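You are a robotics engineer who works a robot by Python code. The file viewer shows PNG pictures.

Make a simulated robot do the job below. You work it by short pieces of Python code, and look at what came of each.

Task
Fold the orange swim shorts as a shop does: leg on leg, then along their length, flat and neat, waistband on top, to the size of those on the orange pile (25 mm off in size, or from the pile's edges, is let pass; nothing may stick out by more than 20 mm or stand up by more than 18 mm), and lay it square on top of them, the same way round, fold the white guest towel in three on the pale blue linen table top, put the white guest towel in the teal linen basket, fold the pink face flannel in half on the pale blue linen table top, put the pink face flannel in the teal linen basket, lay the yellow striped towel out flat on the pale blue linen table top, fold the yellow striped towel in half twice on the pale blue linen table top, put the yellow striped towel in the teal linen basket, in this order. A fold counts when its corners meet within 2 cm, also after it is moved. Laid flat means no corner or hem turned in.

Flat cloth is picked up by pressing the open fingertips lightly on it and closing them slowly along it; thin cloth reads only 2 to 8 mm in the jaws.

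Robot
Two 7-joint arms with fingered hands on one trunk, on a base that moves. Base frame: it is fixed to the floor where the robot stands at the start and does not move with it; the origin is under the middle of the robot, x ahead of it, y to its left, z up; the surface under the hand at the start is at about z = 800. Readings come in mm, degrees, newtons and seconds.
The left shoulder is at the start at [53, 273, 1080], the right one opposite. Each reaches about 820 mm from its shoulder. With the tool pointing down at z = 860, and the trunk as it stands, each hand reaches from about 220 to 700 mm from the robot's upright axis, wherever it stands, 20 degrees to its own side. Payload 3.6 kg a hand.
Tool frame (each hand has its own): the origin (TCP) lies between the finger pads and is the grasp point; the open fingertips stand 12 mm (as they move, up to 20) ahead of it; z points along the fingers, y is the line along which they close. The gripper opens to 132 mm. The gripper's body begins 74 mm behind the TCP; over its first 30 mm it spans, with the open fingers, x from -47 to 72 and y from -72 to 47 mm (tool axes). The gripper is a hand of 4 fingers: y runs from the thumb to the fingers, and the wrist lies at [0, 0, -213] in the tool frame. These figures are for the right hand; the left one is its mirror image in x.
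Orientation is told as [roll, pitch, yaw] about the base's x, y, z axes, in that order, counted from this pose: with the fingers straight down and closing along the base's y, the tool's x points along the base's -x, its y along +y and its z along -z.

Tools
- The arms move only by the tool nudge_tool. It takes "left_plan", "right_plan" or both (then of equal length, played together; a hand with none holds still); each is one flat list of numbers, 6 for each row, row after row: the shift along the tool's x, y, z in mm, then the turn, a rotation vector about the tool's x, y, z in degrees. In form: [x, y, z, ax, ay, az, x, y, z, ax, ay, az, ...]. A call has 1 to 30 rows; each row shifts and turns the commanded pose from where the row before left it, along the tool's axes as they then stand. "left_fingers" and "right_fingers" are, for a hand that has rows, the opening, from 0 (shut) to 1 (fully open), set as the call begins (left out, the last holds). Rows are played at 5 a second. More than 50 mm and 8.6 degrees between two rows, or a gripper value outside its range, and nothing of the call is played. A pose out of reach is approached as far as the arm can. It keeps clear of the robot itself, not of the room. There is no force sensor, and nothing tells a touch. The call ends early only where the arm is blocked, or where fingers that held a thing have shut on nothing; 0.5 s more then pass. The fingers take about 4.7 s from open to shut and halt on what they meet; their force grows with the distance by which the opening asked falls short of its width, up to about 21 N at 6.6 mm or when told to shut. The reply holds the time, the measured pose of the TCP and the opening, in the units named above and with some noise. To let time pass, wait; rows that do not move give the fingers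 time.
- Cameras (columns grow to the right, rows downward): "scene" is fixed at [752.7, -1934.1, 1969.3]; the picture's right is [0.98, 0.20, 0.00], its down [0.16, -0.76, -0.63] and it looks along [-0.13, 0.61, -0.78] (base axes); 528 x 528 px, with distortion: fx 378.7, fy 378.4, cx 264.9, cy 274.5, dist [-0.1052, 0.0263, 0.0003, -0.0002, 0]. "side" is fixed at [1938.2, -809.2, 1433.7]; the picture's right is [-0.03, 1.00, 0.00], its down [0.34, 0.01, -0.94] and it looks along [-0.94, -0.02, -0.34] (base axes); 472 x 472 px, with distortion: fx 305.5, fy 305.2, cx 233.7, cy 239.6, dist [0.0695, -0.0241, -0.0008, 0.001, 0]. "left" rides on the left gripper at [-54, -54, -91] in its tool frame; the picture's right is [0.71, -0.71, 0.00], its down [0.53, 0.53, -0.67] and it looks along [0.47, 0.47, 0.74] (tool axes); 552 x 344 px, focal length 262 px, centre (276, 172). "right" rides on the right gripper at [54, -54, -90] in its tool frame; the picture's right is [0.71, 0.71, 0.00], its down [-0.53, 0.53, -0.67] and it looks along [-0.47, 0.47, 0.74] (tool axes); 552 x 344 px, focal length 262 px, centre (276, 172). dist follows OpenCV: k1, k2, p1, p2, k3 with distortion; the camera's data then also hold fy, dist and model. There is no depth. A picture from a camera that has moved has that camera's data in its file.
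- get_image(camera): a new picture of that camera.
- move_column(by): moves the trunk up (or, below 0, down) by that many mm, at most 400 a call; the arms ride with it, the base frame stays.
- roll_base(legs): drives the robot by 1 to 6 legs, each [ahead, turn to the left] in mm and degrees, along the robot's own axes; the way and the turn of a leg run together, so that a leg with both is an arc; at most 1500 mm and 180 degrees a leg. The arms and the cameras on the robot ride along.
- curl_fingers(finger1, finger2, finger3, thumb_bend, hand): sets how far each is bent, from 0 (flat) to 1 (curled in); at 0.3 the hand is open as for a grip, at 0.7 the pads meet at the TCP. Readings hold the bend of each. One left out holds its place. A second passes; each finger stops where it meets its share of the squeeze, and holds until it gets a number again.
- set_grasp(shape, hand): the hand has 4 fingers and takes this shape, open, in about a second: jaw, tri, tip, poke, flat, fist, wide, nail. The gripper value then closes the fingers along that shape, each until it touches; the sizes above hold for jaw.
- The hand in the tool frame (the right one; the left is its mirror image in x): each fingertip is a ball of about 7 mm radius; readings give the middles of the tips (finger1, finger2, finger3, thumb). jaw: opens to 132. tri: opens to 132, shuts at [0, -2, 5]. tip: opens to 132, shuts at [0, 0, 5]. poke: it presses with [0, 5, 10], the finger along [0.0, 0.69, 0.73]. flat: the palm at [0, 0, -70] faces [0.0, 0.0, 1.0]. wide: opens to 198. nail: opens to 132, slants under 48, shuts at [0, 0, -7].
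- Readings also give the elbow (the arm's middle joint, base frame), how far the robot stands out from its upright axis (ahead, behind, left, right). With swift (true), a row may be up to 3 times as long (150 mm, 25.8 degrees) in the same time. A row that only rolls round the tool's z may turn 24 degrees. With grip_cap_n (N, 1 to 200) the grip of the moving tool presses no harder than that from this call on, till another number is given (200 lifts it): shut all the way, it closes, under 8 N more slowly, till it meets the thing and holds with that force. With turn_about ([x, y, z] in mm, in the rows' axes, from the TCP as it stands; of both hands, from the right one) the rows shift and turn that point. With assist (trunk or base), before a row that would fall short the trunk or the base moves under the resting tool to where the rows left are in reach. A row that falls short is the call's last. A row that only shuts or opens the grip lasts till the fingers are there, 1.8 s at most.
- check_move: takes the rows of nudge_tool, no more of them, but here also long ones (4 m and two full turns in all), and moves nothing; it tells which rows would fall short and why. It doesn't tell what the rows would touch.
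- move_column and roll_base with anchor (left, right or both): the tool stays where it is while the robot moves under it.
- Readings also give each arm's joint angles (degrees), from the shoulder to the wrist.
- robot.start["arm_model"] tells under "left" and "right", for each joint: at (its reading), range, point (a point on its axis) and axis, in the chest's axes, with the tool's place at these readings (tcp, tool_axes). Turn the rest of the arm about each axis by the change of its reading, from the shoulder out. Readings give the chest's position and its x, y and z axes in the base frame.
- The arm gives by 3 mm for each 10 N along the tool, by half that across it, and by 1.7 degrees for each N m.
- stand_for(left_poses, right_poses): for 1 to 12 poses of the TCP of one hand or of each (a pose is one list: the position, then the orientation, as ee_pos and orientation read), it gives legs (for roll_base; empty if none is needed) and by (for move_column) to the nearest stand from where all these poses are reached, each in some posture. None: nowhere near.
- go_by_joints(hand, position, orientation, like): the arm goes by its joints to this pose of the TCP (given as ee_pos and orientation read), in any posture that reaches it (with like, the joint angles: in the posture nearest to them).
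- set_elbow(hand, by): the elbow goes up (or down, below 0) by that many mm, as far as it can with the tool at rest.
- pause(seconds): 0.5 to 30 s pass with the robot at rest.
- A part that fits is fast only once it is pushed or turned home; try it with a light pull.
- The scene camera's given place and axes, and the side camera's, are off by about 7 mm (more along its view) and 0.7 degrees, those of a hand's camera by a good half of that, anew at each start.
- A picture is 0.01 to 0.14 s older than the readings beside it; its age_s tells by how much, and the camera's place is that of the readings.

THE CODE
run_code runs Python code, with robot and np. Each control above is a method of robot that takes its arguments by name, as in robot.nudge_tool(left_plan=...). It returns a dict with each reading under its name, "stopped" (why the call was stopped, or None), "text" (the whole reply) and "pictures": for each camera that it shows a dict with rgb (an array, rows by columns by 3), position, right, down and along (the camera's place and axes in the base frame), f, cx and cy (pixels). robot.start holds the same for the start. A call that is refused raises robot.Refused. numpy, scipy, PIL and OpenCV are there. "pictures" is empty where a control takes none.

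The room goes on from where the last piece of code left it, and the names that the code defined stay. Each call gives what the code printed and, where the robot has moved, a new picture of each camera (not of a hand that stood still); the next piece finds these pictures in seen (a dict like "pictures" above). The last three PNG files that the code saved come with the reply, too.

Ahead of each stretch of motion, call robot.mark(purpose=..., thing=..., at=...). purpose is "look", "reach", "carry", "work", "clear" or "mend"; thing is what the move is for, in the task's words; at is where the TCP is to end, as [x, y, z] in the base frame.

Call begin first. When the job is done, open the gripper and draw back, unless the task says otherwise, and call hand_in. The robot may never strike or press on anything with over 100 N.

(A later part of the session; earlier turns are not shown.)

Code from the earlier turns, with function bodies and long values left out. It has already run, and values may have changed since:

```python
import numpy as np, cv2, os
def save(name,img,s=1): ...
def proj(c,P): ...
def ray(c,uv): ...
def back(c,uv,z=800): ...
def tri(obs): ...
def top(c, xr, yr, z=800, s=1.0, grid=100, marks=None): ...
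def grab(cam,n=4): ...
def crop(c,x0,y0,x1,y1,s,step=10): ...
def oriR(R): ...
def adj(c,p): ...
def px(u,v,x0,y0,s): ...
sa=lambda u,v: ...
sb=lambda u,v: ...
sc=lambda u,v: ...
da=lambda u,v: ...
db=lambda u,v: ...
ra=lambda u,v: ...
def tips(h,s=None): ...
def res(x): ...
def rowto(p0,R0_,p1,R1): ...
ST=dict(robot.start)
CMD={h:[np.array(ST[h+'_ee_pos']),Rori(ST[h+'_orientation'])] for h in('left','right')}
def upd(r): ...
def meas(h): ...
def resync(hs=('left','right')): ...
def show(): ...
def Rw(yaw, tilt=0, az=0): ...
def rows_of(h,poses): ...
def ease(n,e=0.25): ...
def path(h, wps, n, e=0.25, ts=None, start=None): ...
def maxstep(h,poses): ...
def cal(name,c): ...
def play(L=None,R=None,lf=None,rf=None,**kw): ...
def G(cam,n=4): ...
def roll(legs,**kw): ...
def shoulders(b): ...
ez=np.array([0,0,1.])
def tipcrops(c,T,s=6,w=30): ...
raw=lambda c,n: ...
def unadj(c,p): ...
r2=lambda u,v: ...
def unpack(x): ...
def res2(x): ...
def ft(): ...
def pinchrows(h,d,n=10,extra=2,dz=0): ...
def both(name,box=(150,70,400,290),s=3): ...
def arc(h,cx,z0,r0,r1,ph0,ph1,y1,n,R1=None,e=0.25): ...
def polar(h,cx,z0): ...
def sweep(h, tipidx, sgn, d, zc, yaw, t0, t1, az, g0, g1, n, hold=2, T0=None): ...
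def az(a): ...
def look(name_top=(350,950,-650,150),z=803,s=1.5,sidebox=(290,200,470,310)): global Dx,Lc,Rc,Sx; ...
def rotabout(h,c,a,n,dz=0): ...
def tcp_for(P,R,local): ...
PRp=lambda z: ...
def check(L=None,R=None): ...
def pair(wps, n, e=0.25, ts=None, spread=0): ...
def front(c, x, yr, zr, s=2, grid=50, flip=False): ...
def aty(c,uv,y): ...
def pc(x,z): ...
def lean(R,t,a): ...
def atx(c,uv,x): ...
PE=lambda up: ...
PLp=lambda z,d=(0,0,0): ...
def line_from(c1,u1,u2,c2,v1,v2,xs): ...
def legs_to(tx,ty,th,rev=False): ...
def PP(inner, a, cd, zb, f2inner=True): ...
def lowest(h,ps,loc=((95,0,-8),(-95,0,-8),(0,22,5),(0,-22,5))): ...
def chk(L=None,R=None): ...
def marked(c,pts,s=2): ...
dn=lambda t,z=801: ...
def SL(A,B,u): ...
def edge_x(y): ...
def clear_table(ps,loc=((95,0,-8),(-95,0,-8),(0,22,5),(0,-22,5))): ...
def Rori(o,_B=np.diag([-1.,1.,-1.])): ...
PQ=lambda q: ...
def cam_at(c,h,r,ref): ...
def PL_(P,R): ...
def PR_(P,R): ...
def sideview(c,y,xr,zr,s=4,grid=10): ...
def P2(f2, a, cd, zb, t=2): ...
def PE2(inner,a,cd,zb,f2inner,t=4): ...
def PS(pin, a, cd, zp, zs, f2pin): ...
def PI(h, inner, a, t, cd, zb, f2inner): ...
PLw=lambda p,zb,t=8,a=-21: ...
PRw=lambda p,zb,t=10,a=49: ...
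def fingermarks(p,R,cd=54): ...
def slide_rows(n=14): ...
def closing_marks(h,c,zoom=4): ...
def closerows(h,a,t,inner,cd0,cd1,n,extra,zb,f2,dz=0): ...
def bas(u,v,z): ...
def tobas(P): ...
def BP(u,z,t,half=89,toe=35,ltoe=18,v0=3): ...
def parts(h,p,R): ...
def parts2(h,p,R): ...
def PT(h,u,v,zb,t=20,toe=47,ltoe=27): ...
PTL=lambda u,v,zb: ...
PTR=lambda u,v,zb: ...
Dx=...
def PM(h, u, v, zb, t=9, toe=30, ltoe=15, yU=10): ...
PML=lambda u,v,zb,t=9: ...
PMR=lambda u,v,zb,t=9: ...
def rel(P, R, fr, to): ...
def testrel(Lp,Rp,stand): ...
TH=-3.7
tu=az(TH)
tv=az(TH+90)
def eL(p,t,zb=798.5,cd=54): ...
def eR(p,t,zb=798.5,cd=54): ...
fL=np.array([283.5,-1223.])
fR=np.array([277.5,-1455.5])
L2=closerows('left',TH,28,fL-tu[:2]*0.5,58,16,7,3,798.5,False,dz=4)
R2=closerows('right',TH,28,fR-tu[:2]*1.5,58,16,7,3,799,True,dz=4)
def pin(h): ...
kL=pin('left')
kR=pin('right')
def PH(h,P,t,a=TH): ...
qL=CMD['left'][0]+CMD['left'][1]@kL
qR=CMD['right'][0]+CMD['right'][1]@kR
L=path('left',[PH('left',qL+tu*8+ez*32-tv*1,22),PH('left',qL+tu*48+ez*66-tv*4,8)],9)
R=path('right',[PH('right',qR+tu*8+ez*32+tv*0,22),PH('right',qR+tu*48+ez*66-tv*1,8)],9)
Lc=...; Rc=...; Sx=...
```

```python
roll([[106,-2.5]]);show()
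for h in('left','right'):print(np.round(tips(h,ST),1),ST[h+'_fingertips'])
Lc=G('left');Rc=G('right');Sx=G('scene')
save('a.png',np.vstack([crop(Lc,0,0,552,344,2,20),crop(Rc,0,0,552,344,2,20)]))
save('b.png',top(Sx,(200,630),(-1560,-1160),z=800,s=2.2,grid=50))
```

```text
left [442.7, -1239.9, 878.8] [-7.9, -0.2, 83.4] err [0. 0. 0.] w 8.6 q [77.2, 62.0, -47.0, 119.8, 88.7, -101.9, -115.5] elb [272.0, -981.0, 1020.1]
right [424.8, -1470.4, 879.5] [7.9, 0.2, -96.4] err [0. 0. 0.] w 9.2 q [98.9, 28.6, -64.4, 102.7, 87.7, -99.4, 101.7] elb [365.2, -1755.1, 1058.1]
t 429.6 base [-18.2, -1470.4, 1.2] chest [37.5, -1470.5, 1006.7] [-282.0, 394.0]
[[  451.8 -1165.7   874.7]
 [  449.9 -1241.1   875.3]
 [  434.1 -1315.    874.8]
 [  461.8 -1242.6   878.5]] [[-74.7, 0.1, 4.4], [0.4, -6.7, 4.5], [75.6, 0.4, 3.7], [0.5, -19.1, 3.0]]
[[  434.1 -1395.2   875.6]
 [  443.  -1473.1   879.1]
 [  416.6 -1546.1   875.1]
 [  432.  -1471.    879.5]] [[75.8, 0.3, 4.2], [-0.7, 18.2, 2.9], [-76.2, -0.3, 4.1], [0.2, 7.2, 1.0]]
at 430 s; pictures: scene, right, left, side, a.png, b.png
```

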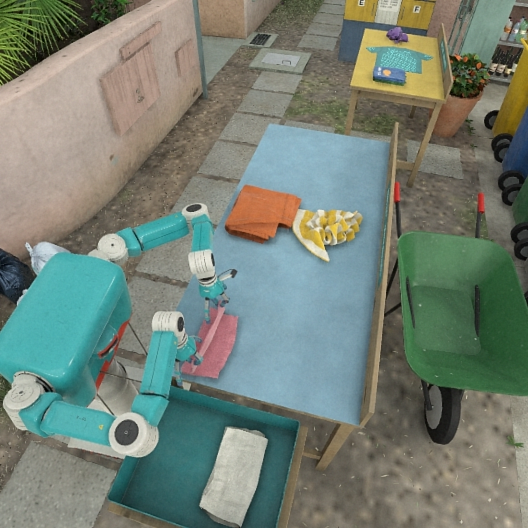

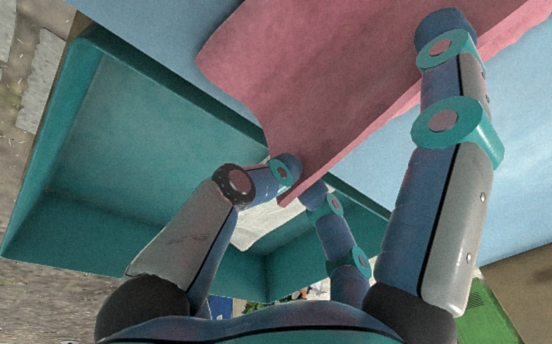

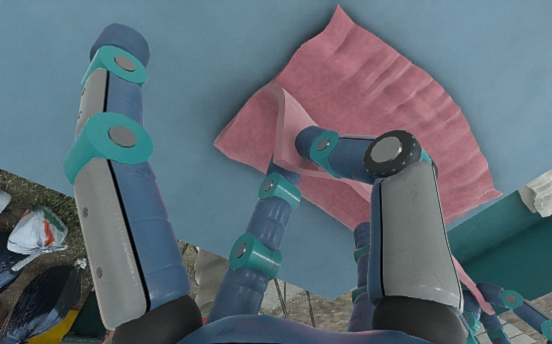

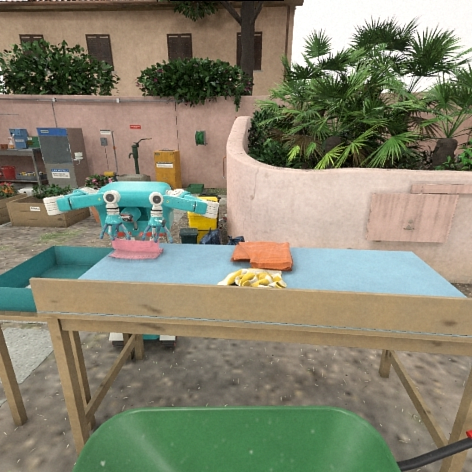

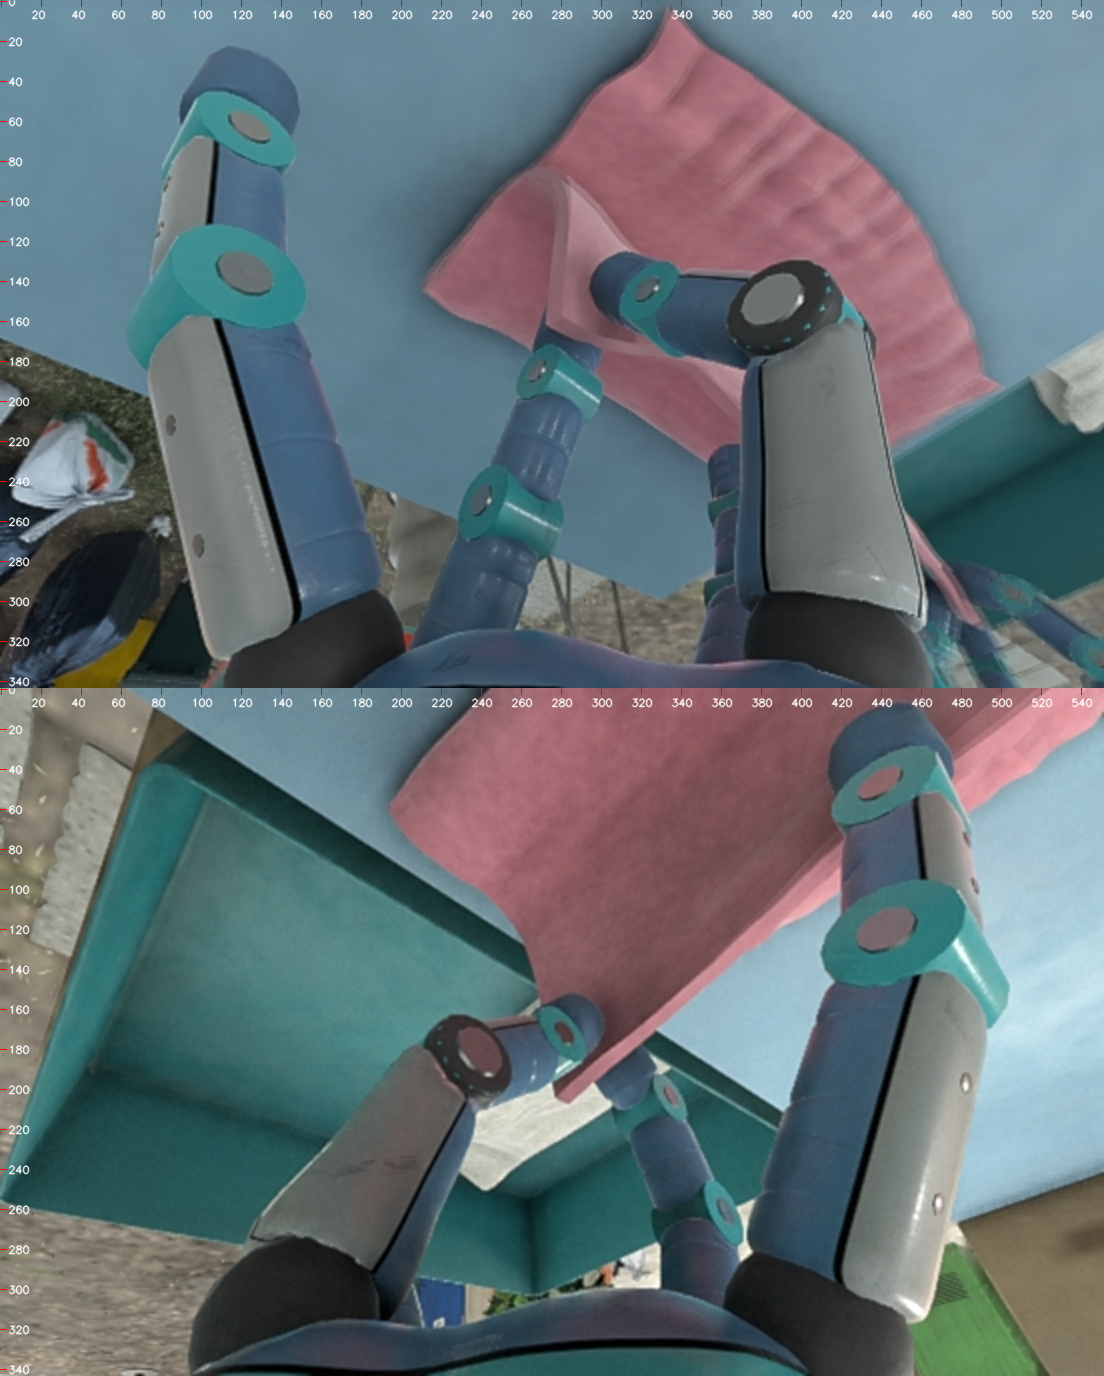

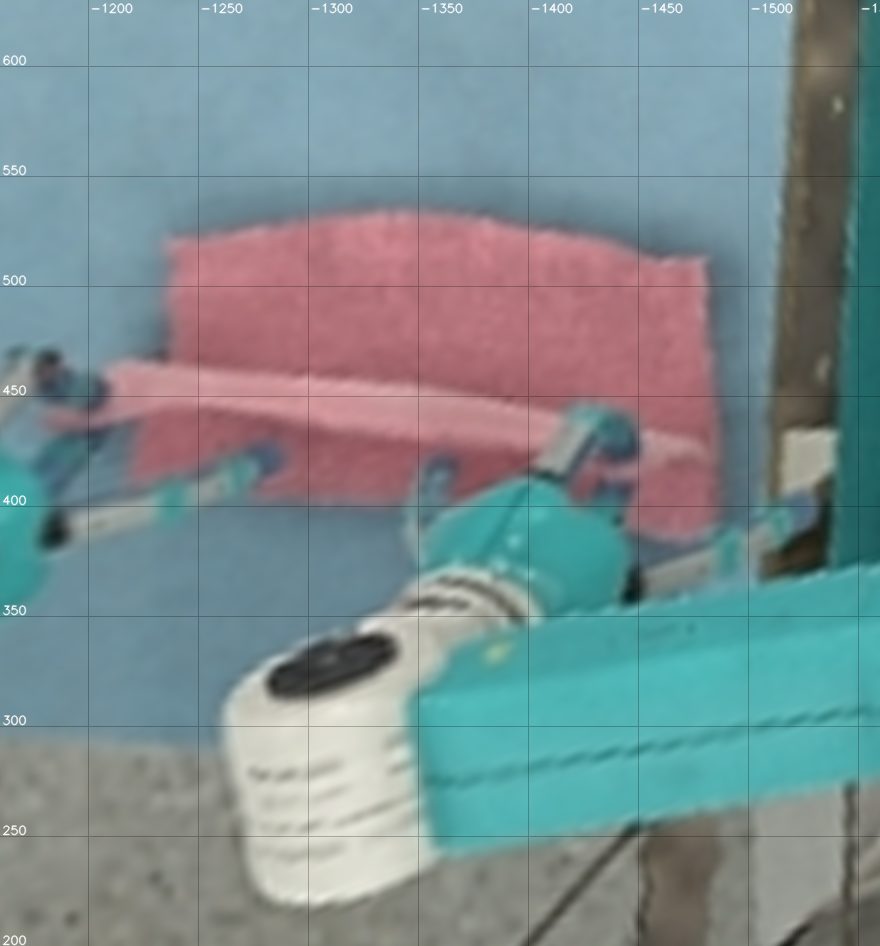

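```python
kL=pin('left');kR=pin('right')
qL=CMD['left'][0]+CMD['left'][1]@kL;qR=CMD['right'][0]+CMD['right'][1]@kR;print(qL,qR)
print('far-left',back(Lc,[(336,3)],802),'far-right by left cam',back(Lc,[(500,192)],802))
def inplane(c,uv,P,n):
    d=ray(c,uv)[0];o=np.asarray(c['position']);return o+d*((P-o)@n)/(d@n)
print('L corner rel',inplane(Lc,[(275,160)],qL,CMD['left'][1][:,1])-qL,'hem at pinch',inplane(Lc,[(300,170)],qL,CMD['left'][1][:,1])-qL)
print('R corner rel',inplane(Rc,[(281,204)],qR,CMD['right'][1][:,1])-qR,'hem at pinch',inplane(Rc,[(308,184)],qR,CMD['right'][1][:,1])-qR)
print('scene corners',back(Sx,proj(Sx,[[521,-1235,800],[512,-1481,800]]),800))
```

```text
[  455.85 -1241.87   876.86] [  437.54 -1472.08   879.31]
far-left [  513.75 -1233.15   802.  ] far-right by left cam [  504.75 -1471.86   802.  ]
L corner rel [-0.67 17.9  19.68] hem at pinch [-1.47  4.18 14.01]
R corner rel [ -2.95 -11.38  11.98] hem at pinch [-0.94  4.87 10.68]
scene corners [[  521. -1235.   800.]
 [  512. -1481.   800.]]
at 430 s; pictures: none, as the robot has not moved
```

```python
L=path('left',[PH('left',(436,-1241,856),0,-5),PH('left',(436,-1242,836),-8,-4),PH('left',(466,-1245,824),-15,-3)],11)
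R=path('right',[PH('right',(430,-1471,858),0,-5),PH('right',(436,-1472,837),-8,-4),PH('right',(468,-1474,824),-15,-3)],11)
if check(L,R):
    play(L,R);show()
    Lc=G('left');Rc=G('right');Sx=G('scene')
    save('a.png',np.vstack([crop(Lc,0,0,552,344,2,20),crop(Rc,0,0,552,344,2,20)]))
    save('b.png',top(Sx,(300,630),(-1560,-1160),z=800,s=2.6,grid=50))
```

```text
left n 11 max step 11.8 2.5
right n 11 max step 11.7 2.4
every row is in reach
left [453.0, -1242.4, 830.5] [15.0, -0.2, 87.4] err [-1.55  1.55 -0.46] w 8.9 q [83.2, 55.2, -62.8, 97.8, 102.1, -103.0, -122.3] elb [300.1, -1017.0, 1023.0]
right [455.9, -1474.4, 828.6] [-14.9, 0.1, -93.3] err [-0.37 -1.27 -0.57] w 9.2 q [91.4, 24.0, -63.3, 78.6, 98.3, -100.9, 78.8] elb [367.3, -1743.9, 1010.0]
t 433.7 base [-18.2, -1470.4, 1.3] chest [37.8, -1470.2, 1006.3] [-282.0, 394.0]
at 434 s; pictures: scene, right, left, side, a.png, b.png
```

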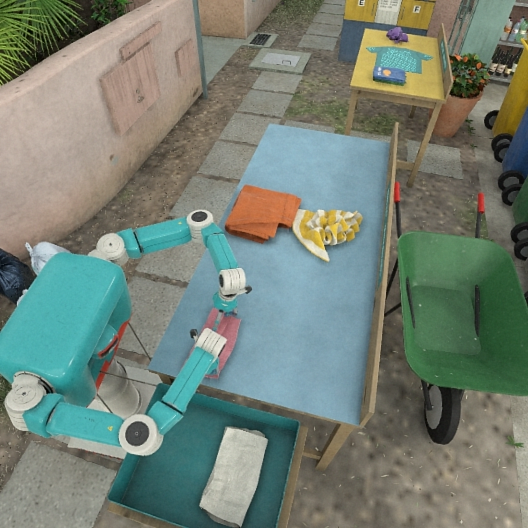

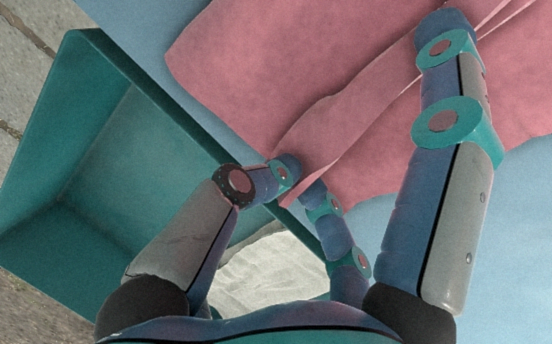

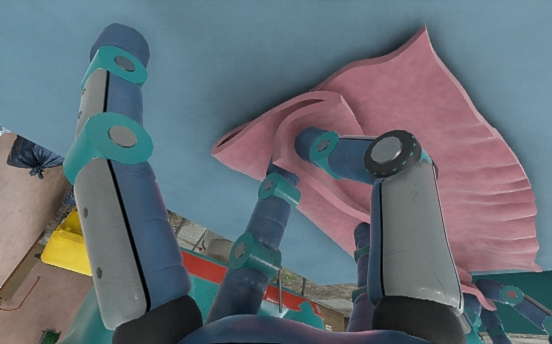

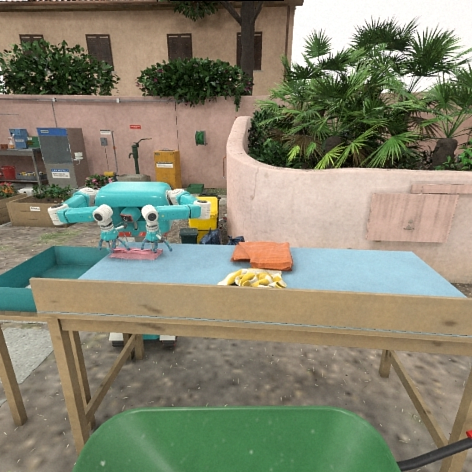

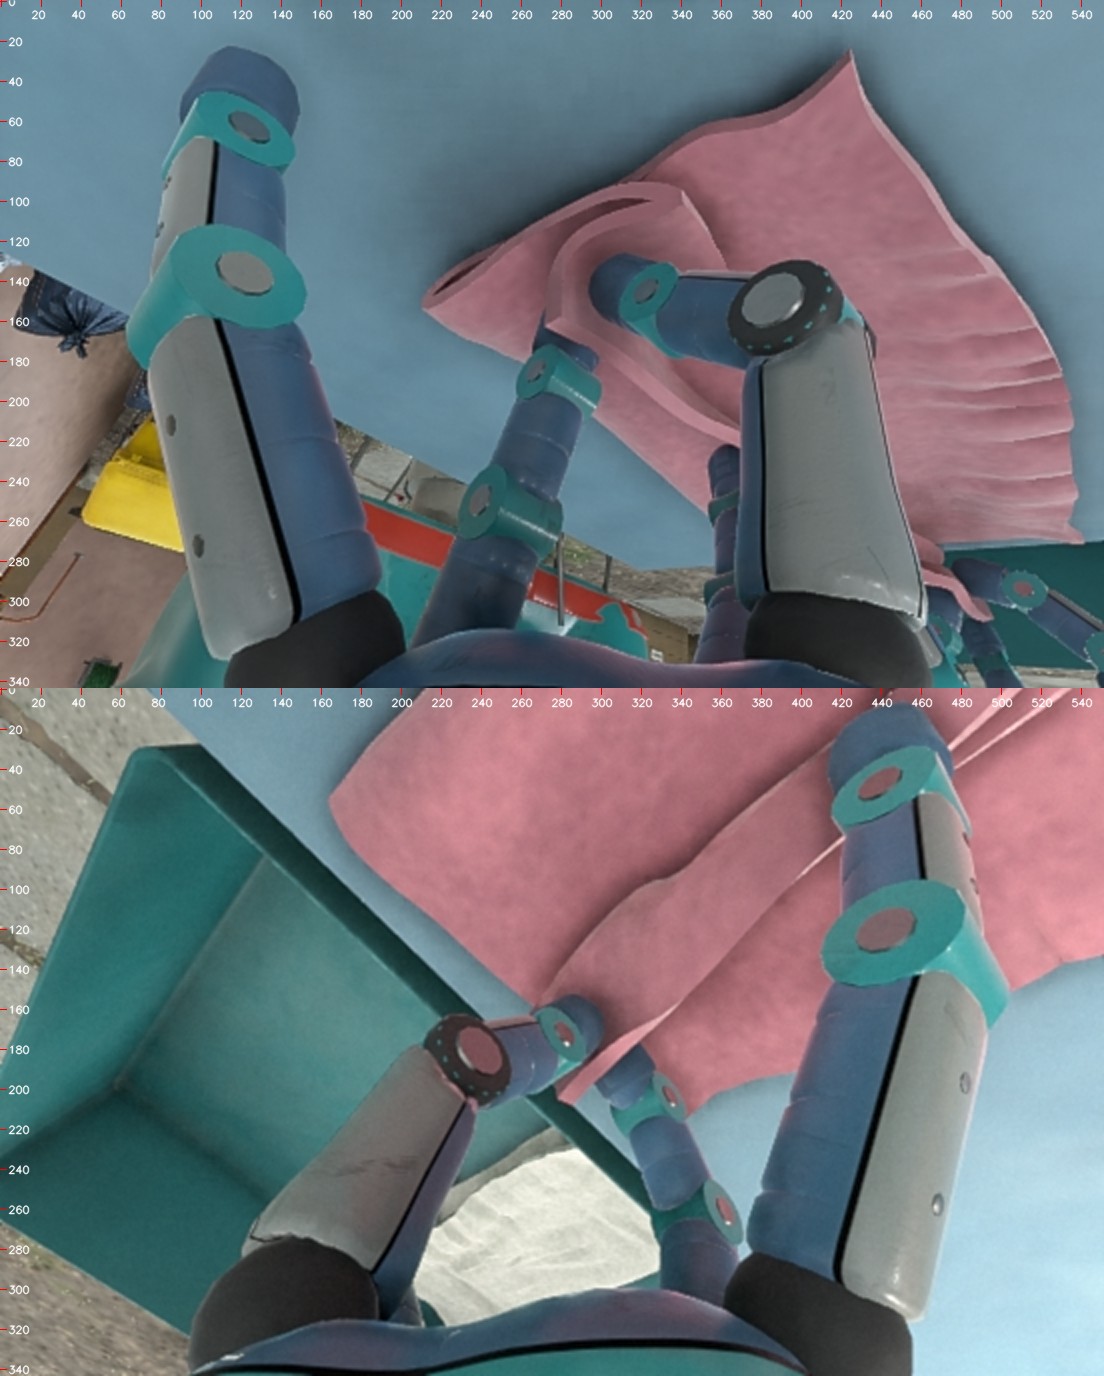

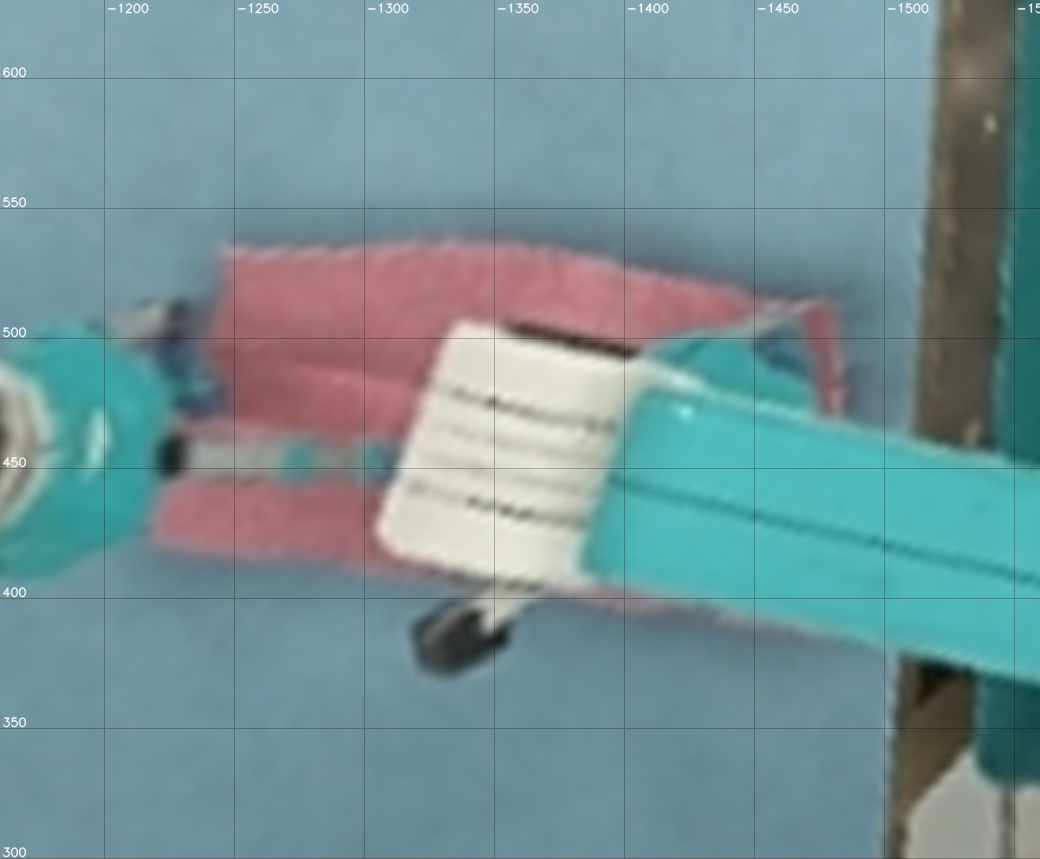

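```python
print(Lc['position'],Rc['position'])
qL=CMD['left'][0]+CMD['left'][1]@kL;qR=CMD['right'][0]+CMD['right'][1]@kR
low=[((424,24),803),((400,48),800),((350,63),800),((320,86),800),((260,120),800),((211,152),803)]
flap=[((211,152),803),((250,126),806),((300,98),805),((325,92),806),((340,95),810),((318,103),814),((290,113),818),((275,135),828),((275,160),842)]
for nm,pts in(('low',low),('flap',flap)):
    P=np.array([back(Lc,[p],z) for p,z in pts]);print(nm,np.round(P).tolist(),np.linalg.norm(np.diff(P,axis=0),axis=1).sum())
print('R apex',back(Rc,[(164,55)],804),'far corner',back(Rc,[(345,214)],801),'Z tip',back(Rc,[(275,145)],812))
save('a.png',crop(Lc,190,10,450,200,5,20));save('b.png',crop(Dx if False else G('side'),95,225,175,270,14,10))
```

```text
[  532.23 -1188.49   902.22] [  430.84 -1419.08   929.48]
low [[524.0, -1238.0, 803.0], [514.0, -1242.0, 800.0], [497.0, -1234.0, 800.0], [481.0, -1234.0, 800.0], [444.0, -1229.0, 800.0], [402.0, -1224.0, 803.0]] 124.9006432645286
flap [[402.0, -1224.0, 803.0], [442.0, -1226.0, 806.0], [473.0, -1231.0, 805.0], [484.0, -1235.0, 806.0], [489.0, -1238.0, 810.0], [482.0, -1234.0, 814.0], [473.0, -1228.0, 818.0], [467.0, -1227.0, 828.0], [470.0, -1228.0, 842.0]] 137.81111272738934
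R apex [  384.45 -1485.63   804.  ] far corner [  515.   -1483.97   801.  ] Z tip [  452.5  -1476.59   812.  ]
at 434 s; pictures: a.png, b.png
```

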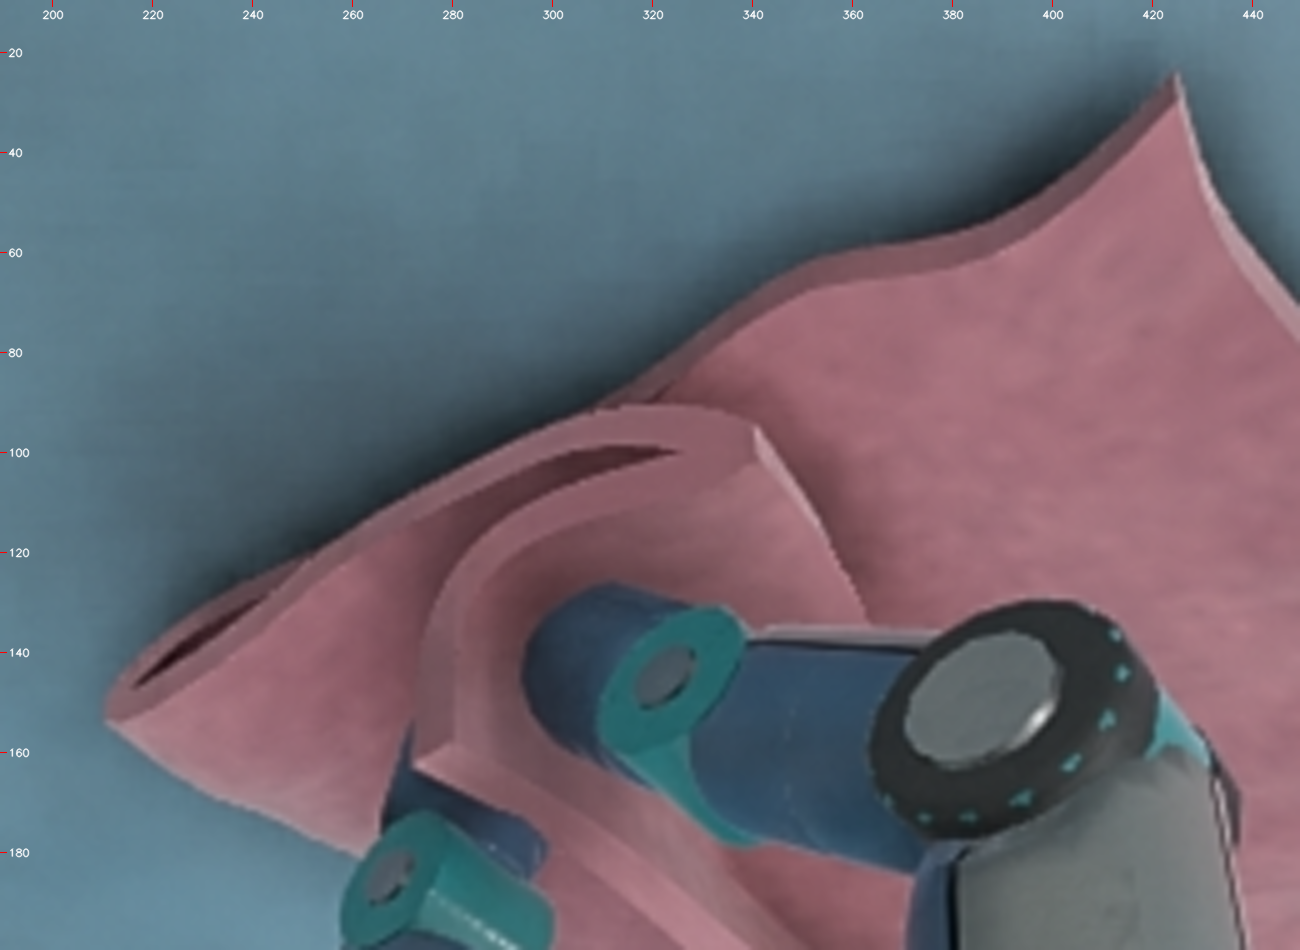

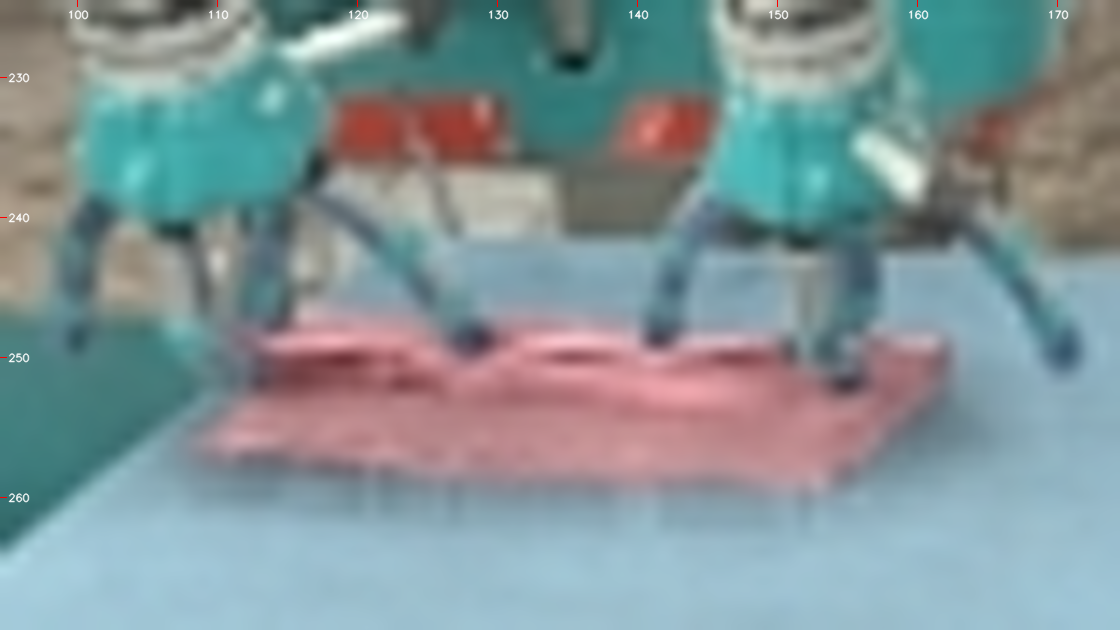

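```python
L=path('left',[PH('left',(486,-1249,835),-18,-3),PH('left',(505,-1252,826),-21,-3),PH('left',(511,-1253,816),-22,-3)],9)
R=path('right',[PH('right',(484,-1474,831),-18,-3),PH('right',(497,-1475,823),-21,-3),PH('right',(501,-1475,816),-22,-3)],9)
if check(L,R):
    play(L,R);show()
    for h in('left','right'):print(np.round(tips(h,ST),1))
    Lc=G('left');Rc=G('right');Sx=G('scene');Dx=G('side')
    save('a.png',np.vstack([crop(Lc,0,0,552,344,2,20),crop(Rc,0,0,552,344,2,20)]))
    save('b.png',crop(Dx,95,225,175,270,14,10))
```

```text
left n 9 max step 7.9 1.0
right n 9 max step 5.7 1.0
every row is in reach
left [498.4, -1251.0, 823.9] [22.1, -0.1, 87.1] err [-2.08  1.   -0.41] w 9.0 q [90.5, 46.7, -73.2, 76.2, 107.5, -104.4, -134.3] elb [326.7, -1066.0, 1038.0]
right [489.6, -1475.6, 822.1] [-22.0, -0.1, -93.4] err [-0.38 -1.43 -0.47] w 9.2 q [92.7, 18.5, -63.3, 59.1, 100.7, -105.1, 66.2] elb [365.1, -1713.0, 1007.9]
t 435.9 base [-18.2, -1470.4, 1.3] chest [38.0, -1470.2, 1006.6] [-282.0, 394.0]
[[  500.4 -1176.3   820. ]
 [  501.9 -1251.7   817.6]
 [  492.8 -1326.4   820.5]
 [  514.2 -1251.7   814.4]]
[[  492.8 -1399.9   818. ]
 [  505.3 -1477.3   812.6]
 [  483.3 -1551.6   818.5]
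 [  495.9 -1475.8   818.5]]
at 436 s; pictures: scene, right, left, side, a.png, b.png
```

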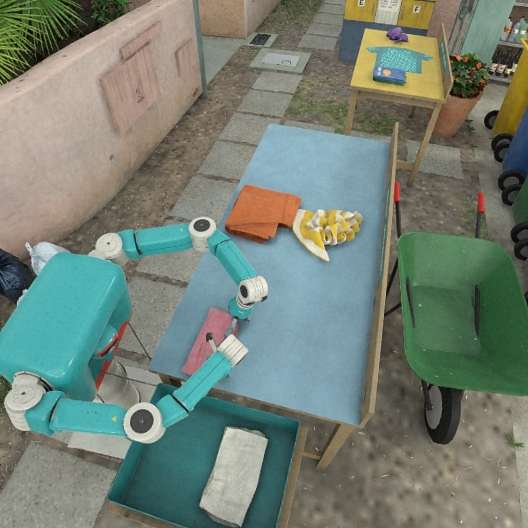

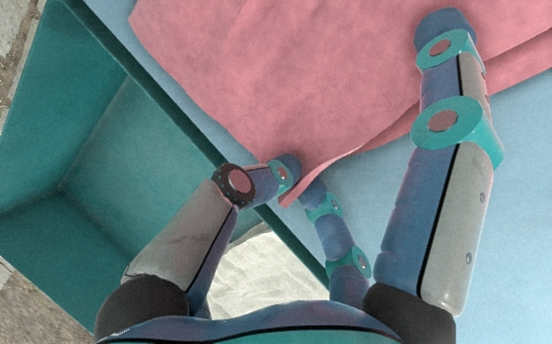

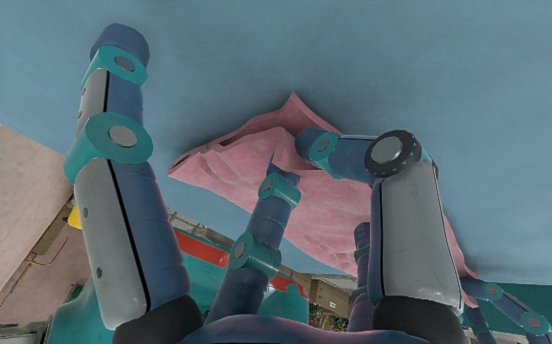

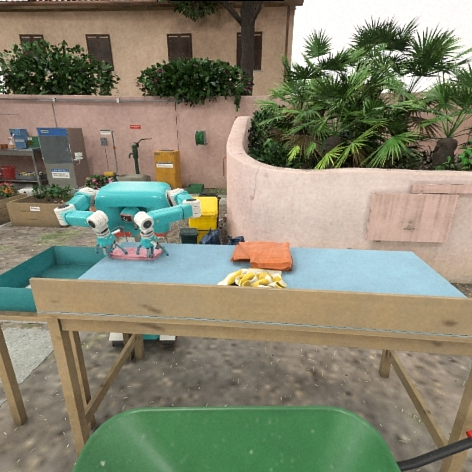

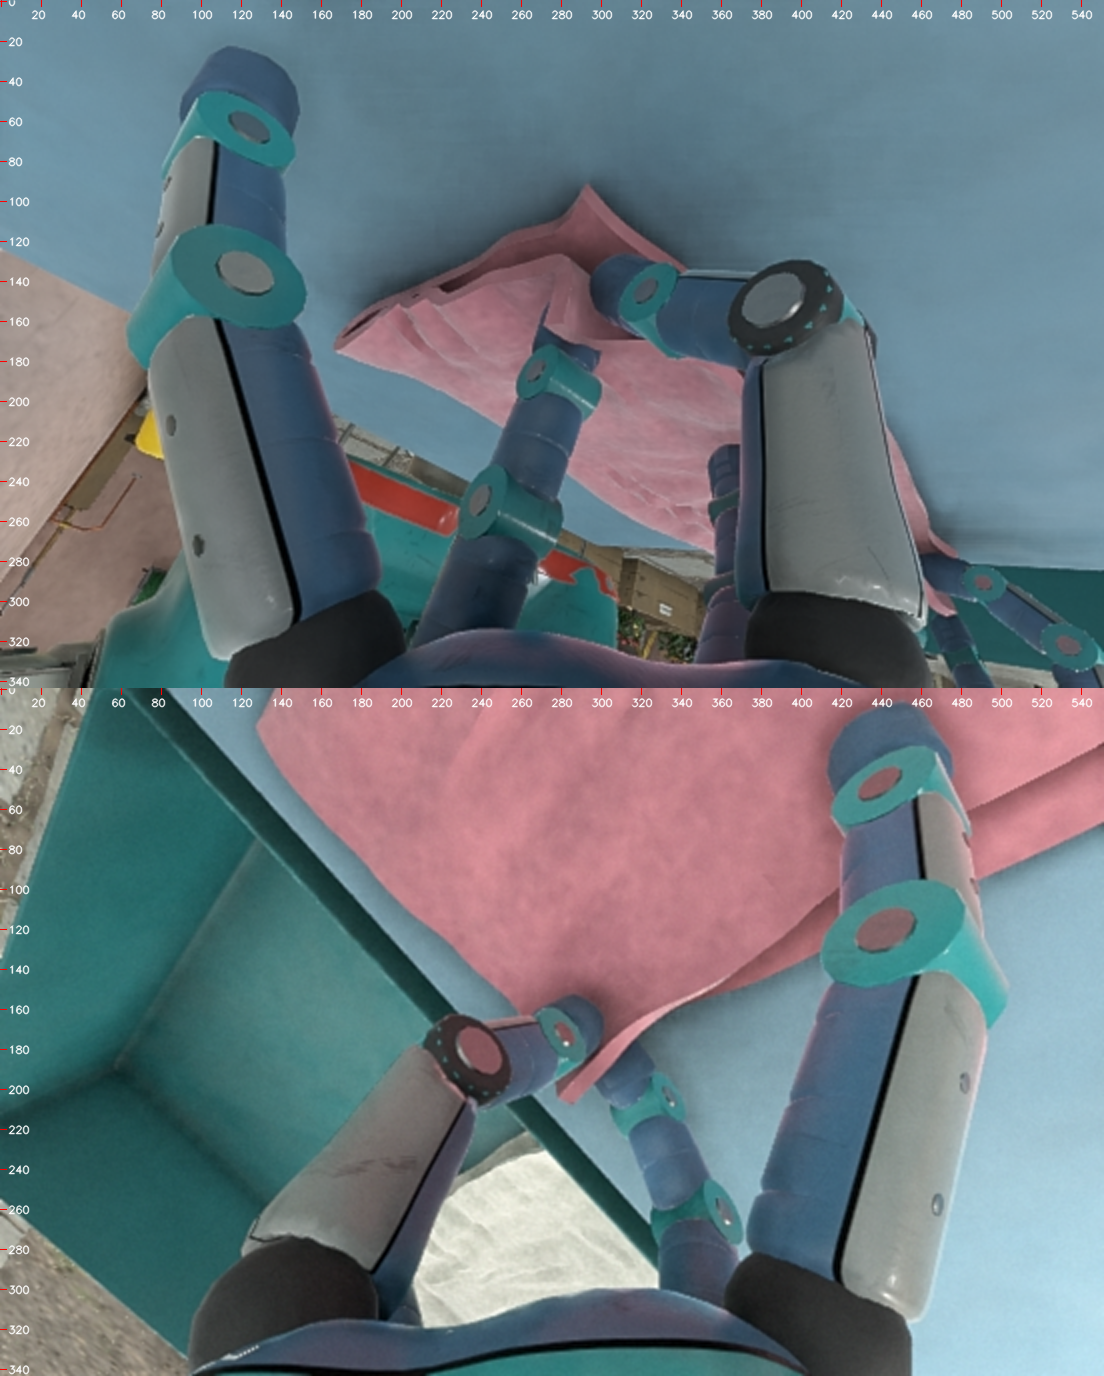

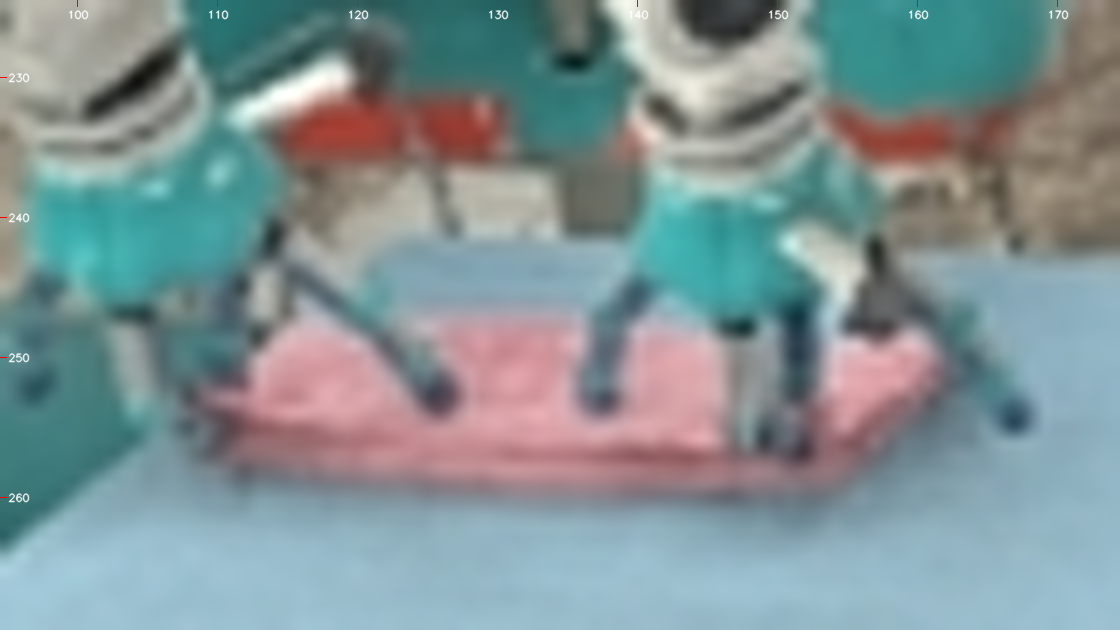

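```python
qL=np.mean(tips('left',ST)[[1,3]],0);qR=np.mean(tips('right',ST)[[1,3]],0);print(qL,qR)
print('L lower corner',back(Lc,[(294,92)],803),'apex',back(Lc,[(167,174)],803))
print('L top corner',inplane(Lc,[(276,162)],qL,CMD['left'][1][:,1]))
print('R apex',back(Rc,[(127,19)],803),'lower hem',np.round(back(Rc,[(350,155),(410,135),(500,90)],801)),'top hem',np.round(back(Rc,[(410,106),(500,52)],804)))
print('R lower corner by left cam',back(Lc,[(478,278)],801),'R top corner',inplane(Rc,[(283,205)],qR,CMD['right'][1][:,1]))
```

```text
[  508.01 -1251.67   815.99] [  500.61 -1476.52   815.53]
L lower corner [  520.76 -1233.06   803.  ] apex [  378.28 -1225.58   803.  ]
L top corner [  515.62 -1238.29   833.07]
R apex [  390.47 -1489.51   803.  ] lower hem [[  514. -1455.   801.]
 [  523. -1429.   801.]
 [  529. -1395.   801.]] top hem [[  511. -1422.   804.]
 [  515. -1389.   804.]]
R lower corner by left cam [  504.99 -1463.42   801.  ] R top corner [  505.56 -1485.05   828.87]
at 436 s; pictures: none, as the robot has not moved
```

```python
def UP(h,x,y,z,t,a=TH):return (np.array([x,y,z],float),lean(Rw(a+90 if h=='left' else a-90),t,a))
L=path('left',[UP('left',514,-1253,822.5,-13,-3),UP('left',532,-1254,820.5,-4,-3),UP('left',548,-1255,822,0,-3),UP('left',552,-1255,850,0,-3)],12,ts=[3,5.5,8,12])
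R=path('right',[UP('right',505,-1475,821.5,-13,-3),UP('right',521,-1476,820,-4,-3),UP('right',537,-1477,822,0,-3),UP('right',541,-1477,850,0,-3)],12,ts=[3,5.5,8,12])
if check(L,R):
    robot.mark(purpose='clear',thing='pink face flannel',at=[float(v) for v in R[-1][0]])
    try:play(L,R,lf=26/132,rf=26/132)
    except RuntimeError:pass
    show()
    Lc=G('left');Rc=G('right');Sx=G('scene');Dx=G('side')
    save('a.png',np.vstack([crop(Lc,0,0,552,344,2,20),crop(Rc,0,0,552,344,2,20)]))
    save('b.png',crop(Dx,95,225,175,270,14,10))
```

```text
left n 12 max step 8.9 4.2
right n 12 max step 8.9 4.2
every row is in reach
left [550.2, -1254.2, 850.2] [0.0, -0.1, 87.2] err [-1.8  0.8  0.2] w 26.9 q [93.4, 51.7, -72.0, 84.9, 95.4, -91.7, -131.1] elb [315.0, -1047.8, 1062.0]
right [539.9, -1477.8, 850.5] [0.1, 0.0, -93.2] err [-1.1 -0.8  0.5] w 25.9 q [97.7, 23.5, -66.6, 69.2, 88.7, -96.3, 69.9] elb [365.9, -1729.8, 1042.9]
t 438.7 base [-18.2, -1470.4, 1.2] chest [37.6, -1470.2, 1007.3] [-282.0, 394.0]
at 439 s; pictures: scene, right, left, side, a.png, b.png
```

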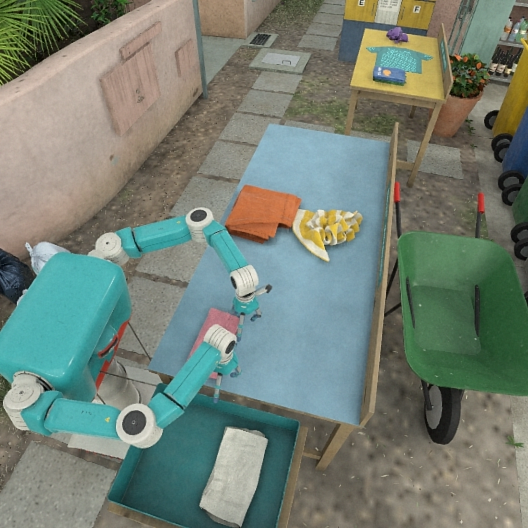

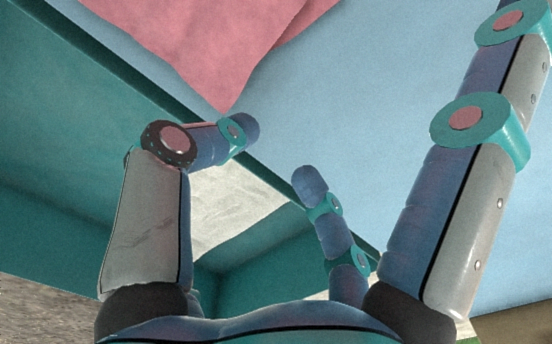

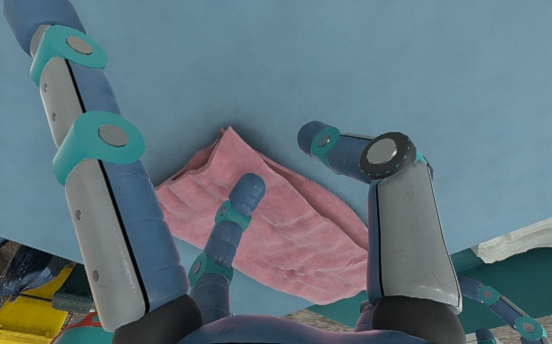

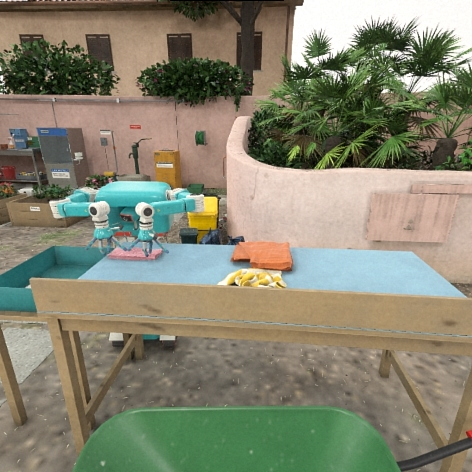

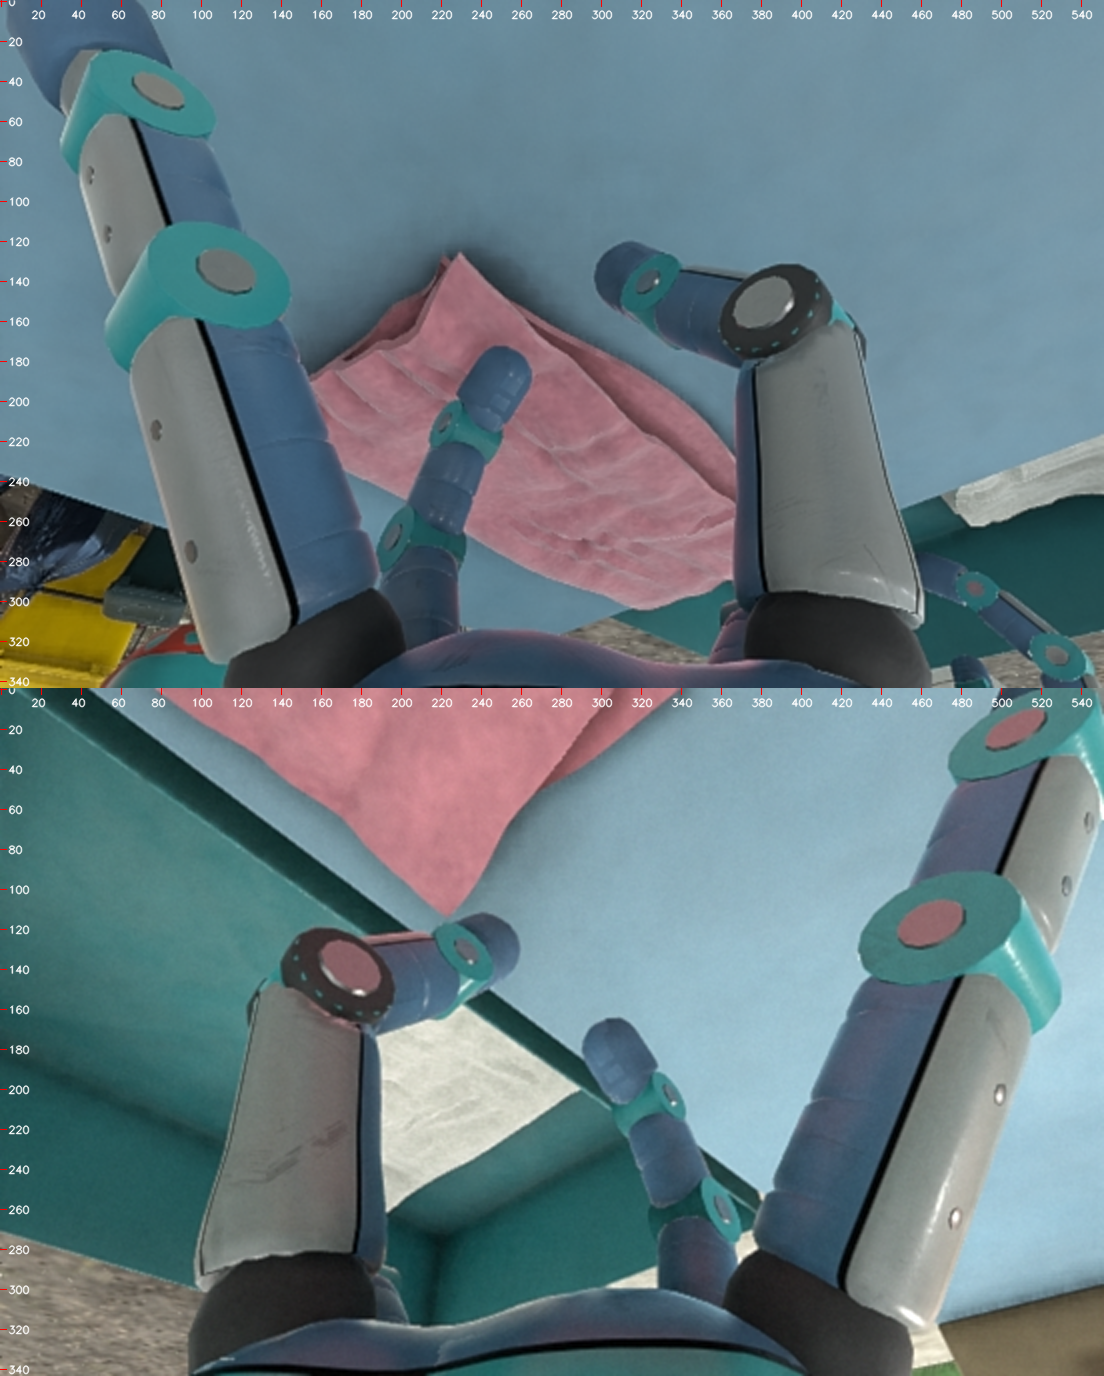

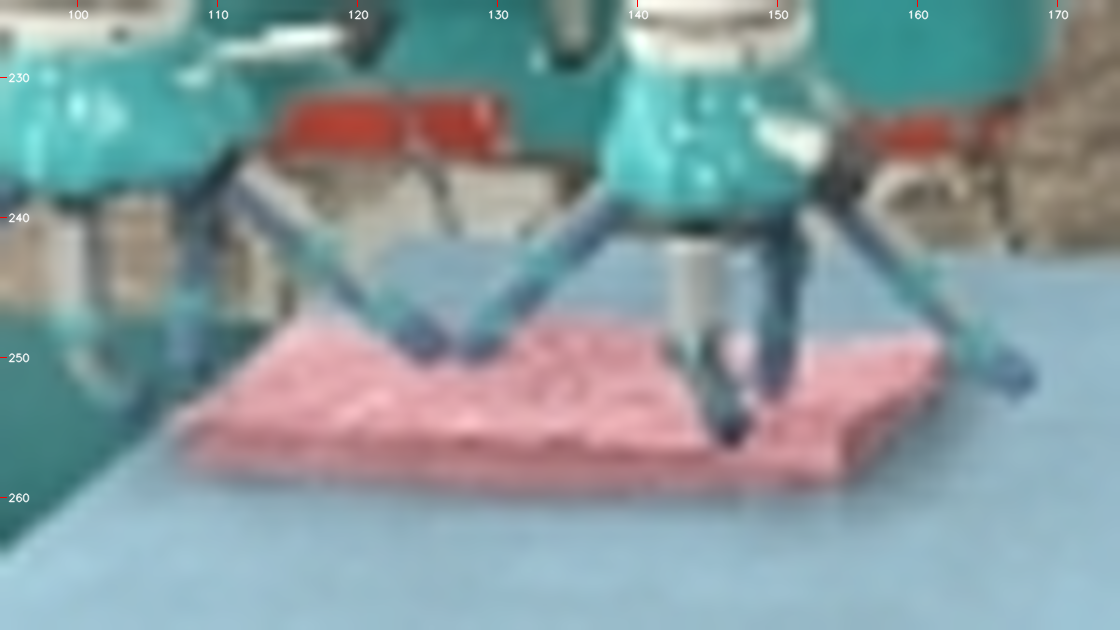

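```python
Lc7=Lc;Rc7=Rc
aPL=-38.5;aPR=31.5
iL=np.array([438.,-1274.]);iR=np.array([428.,-1442.])
gLf=lambda p,zb,t=2.5,cd=59:PI('left',p,aPL,t,cd,zb,False)
gRf=lambda p,zb,t=2.5,cd=59:PI('right',p,aPR,t,cd,zb,True)
a=gLf(iL,830);b=gRf(iR,830)
pL,RL_=CMD['left'];pR,RR_=CMD['right']
L=path('left',[((pL+a[0])/2+ez*10,SL(RL_,a[1],.5)),a],9);R=path('right',[((pR+b[0])/2+ez*10,SL(RR_,b[1],.5)),b],9)
if check(L,R):
    robot.mark(purpose='reach',thing='pink face flannel',at=[float(v) for v in b[0]-ez*30])
    play(L,R,lf=45/132,rf=45/132);show()
    Lc=G('left');Rc=G('right');Sx=G('scene',6);Dx=G('side',6)
    save('a.png',np.vstack([crop(Lc,0,0,552,344,2,20),crop(Rc,0,0,552,344,2,20)]))
    save('b.png',crop(Dx,95,225,175,270,14,10));save('c.png',crop(Sx,175,295,255,390,11,10))
```

```text
left n 9 max step 18.1 4.6
right n 9 max step 18.4 4.4
every row is in reach
left [413.0, -1254.9, 840.7] [-2.4, -0.2, 51.4] err [-1.76  0.62 -0.01] w 44.2 q [88.3, 66.3, -68.4, 122.9, 95.3, -87.1, -144.0] elb [267.0, -981.1, 1064.0]
right [401.4, -1459.7, 840.4] [2.7, -0.3, -58.4] err [-1.29 -2.19 -0.31] w 43.5 q [95.2, 27.0, -66.9, 103.7, 88.6, -94.9, 65.4] elb [367.0, -1752.0, 1034.0]
t 441.0 base [-18.2, -1470.4, 1.2] chest [37.5, -1470.3, 1006.9] [-282.0, 394.0]
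at 441 s; pictures: scene, right, left, side, a.png, b.png, c.png
```

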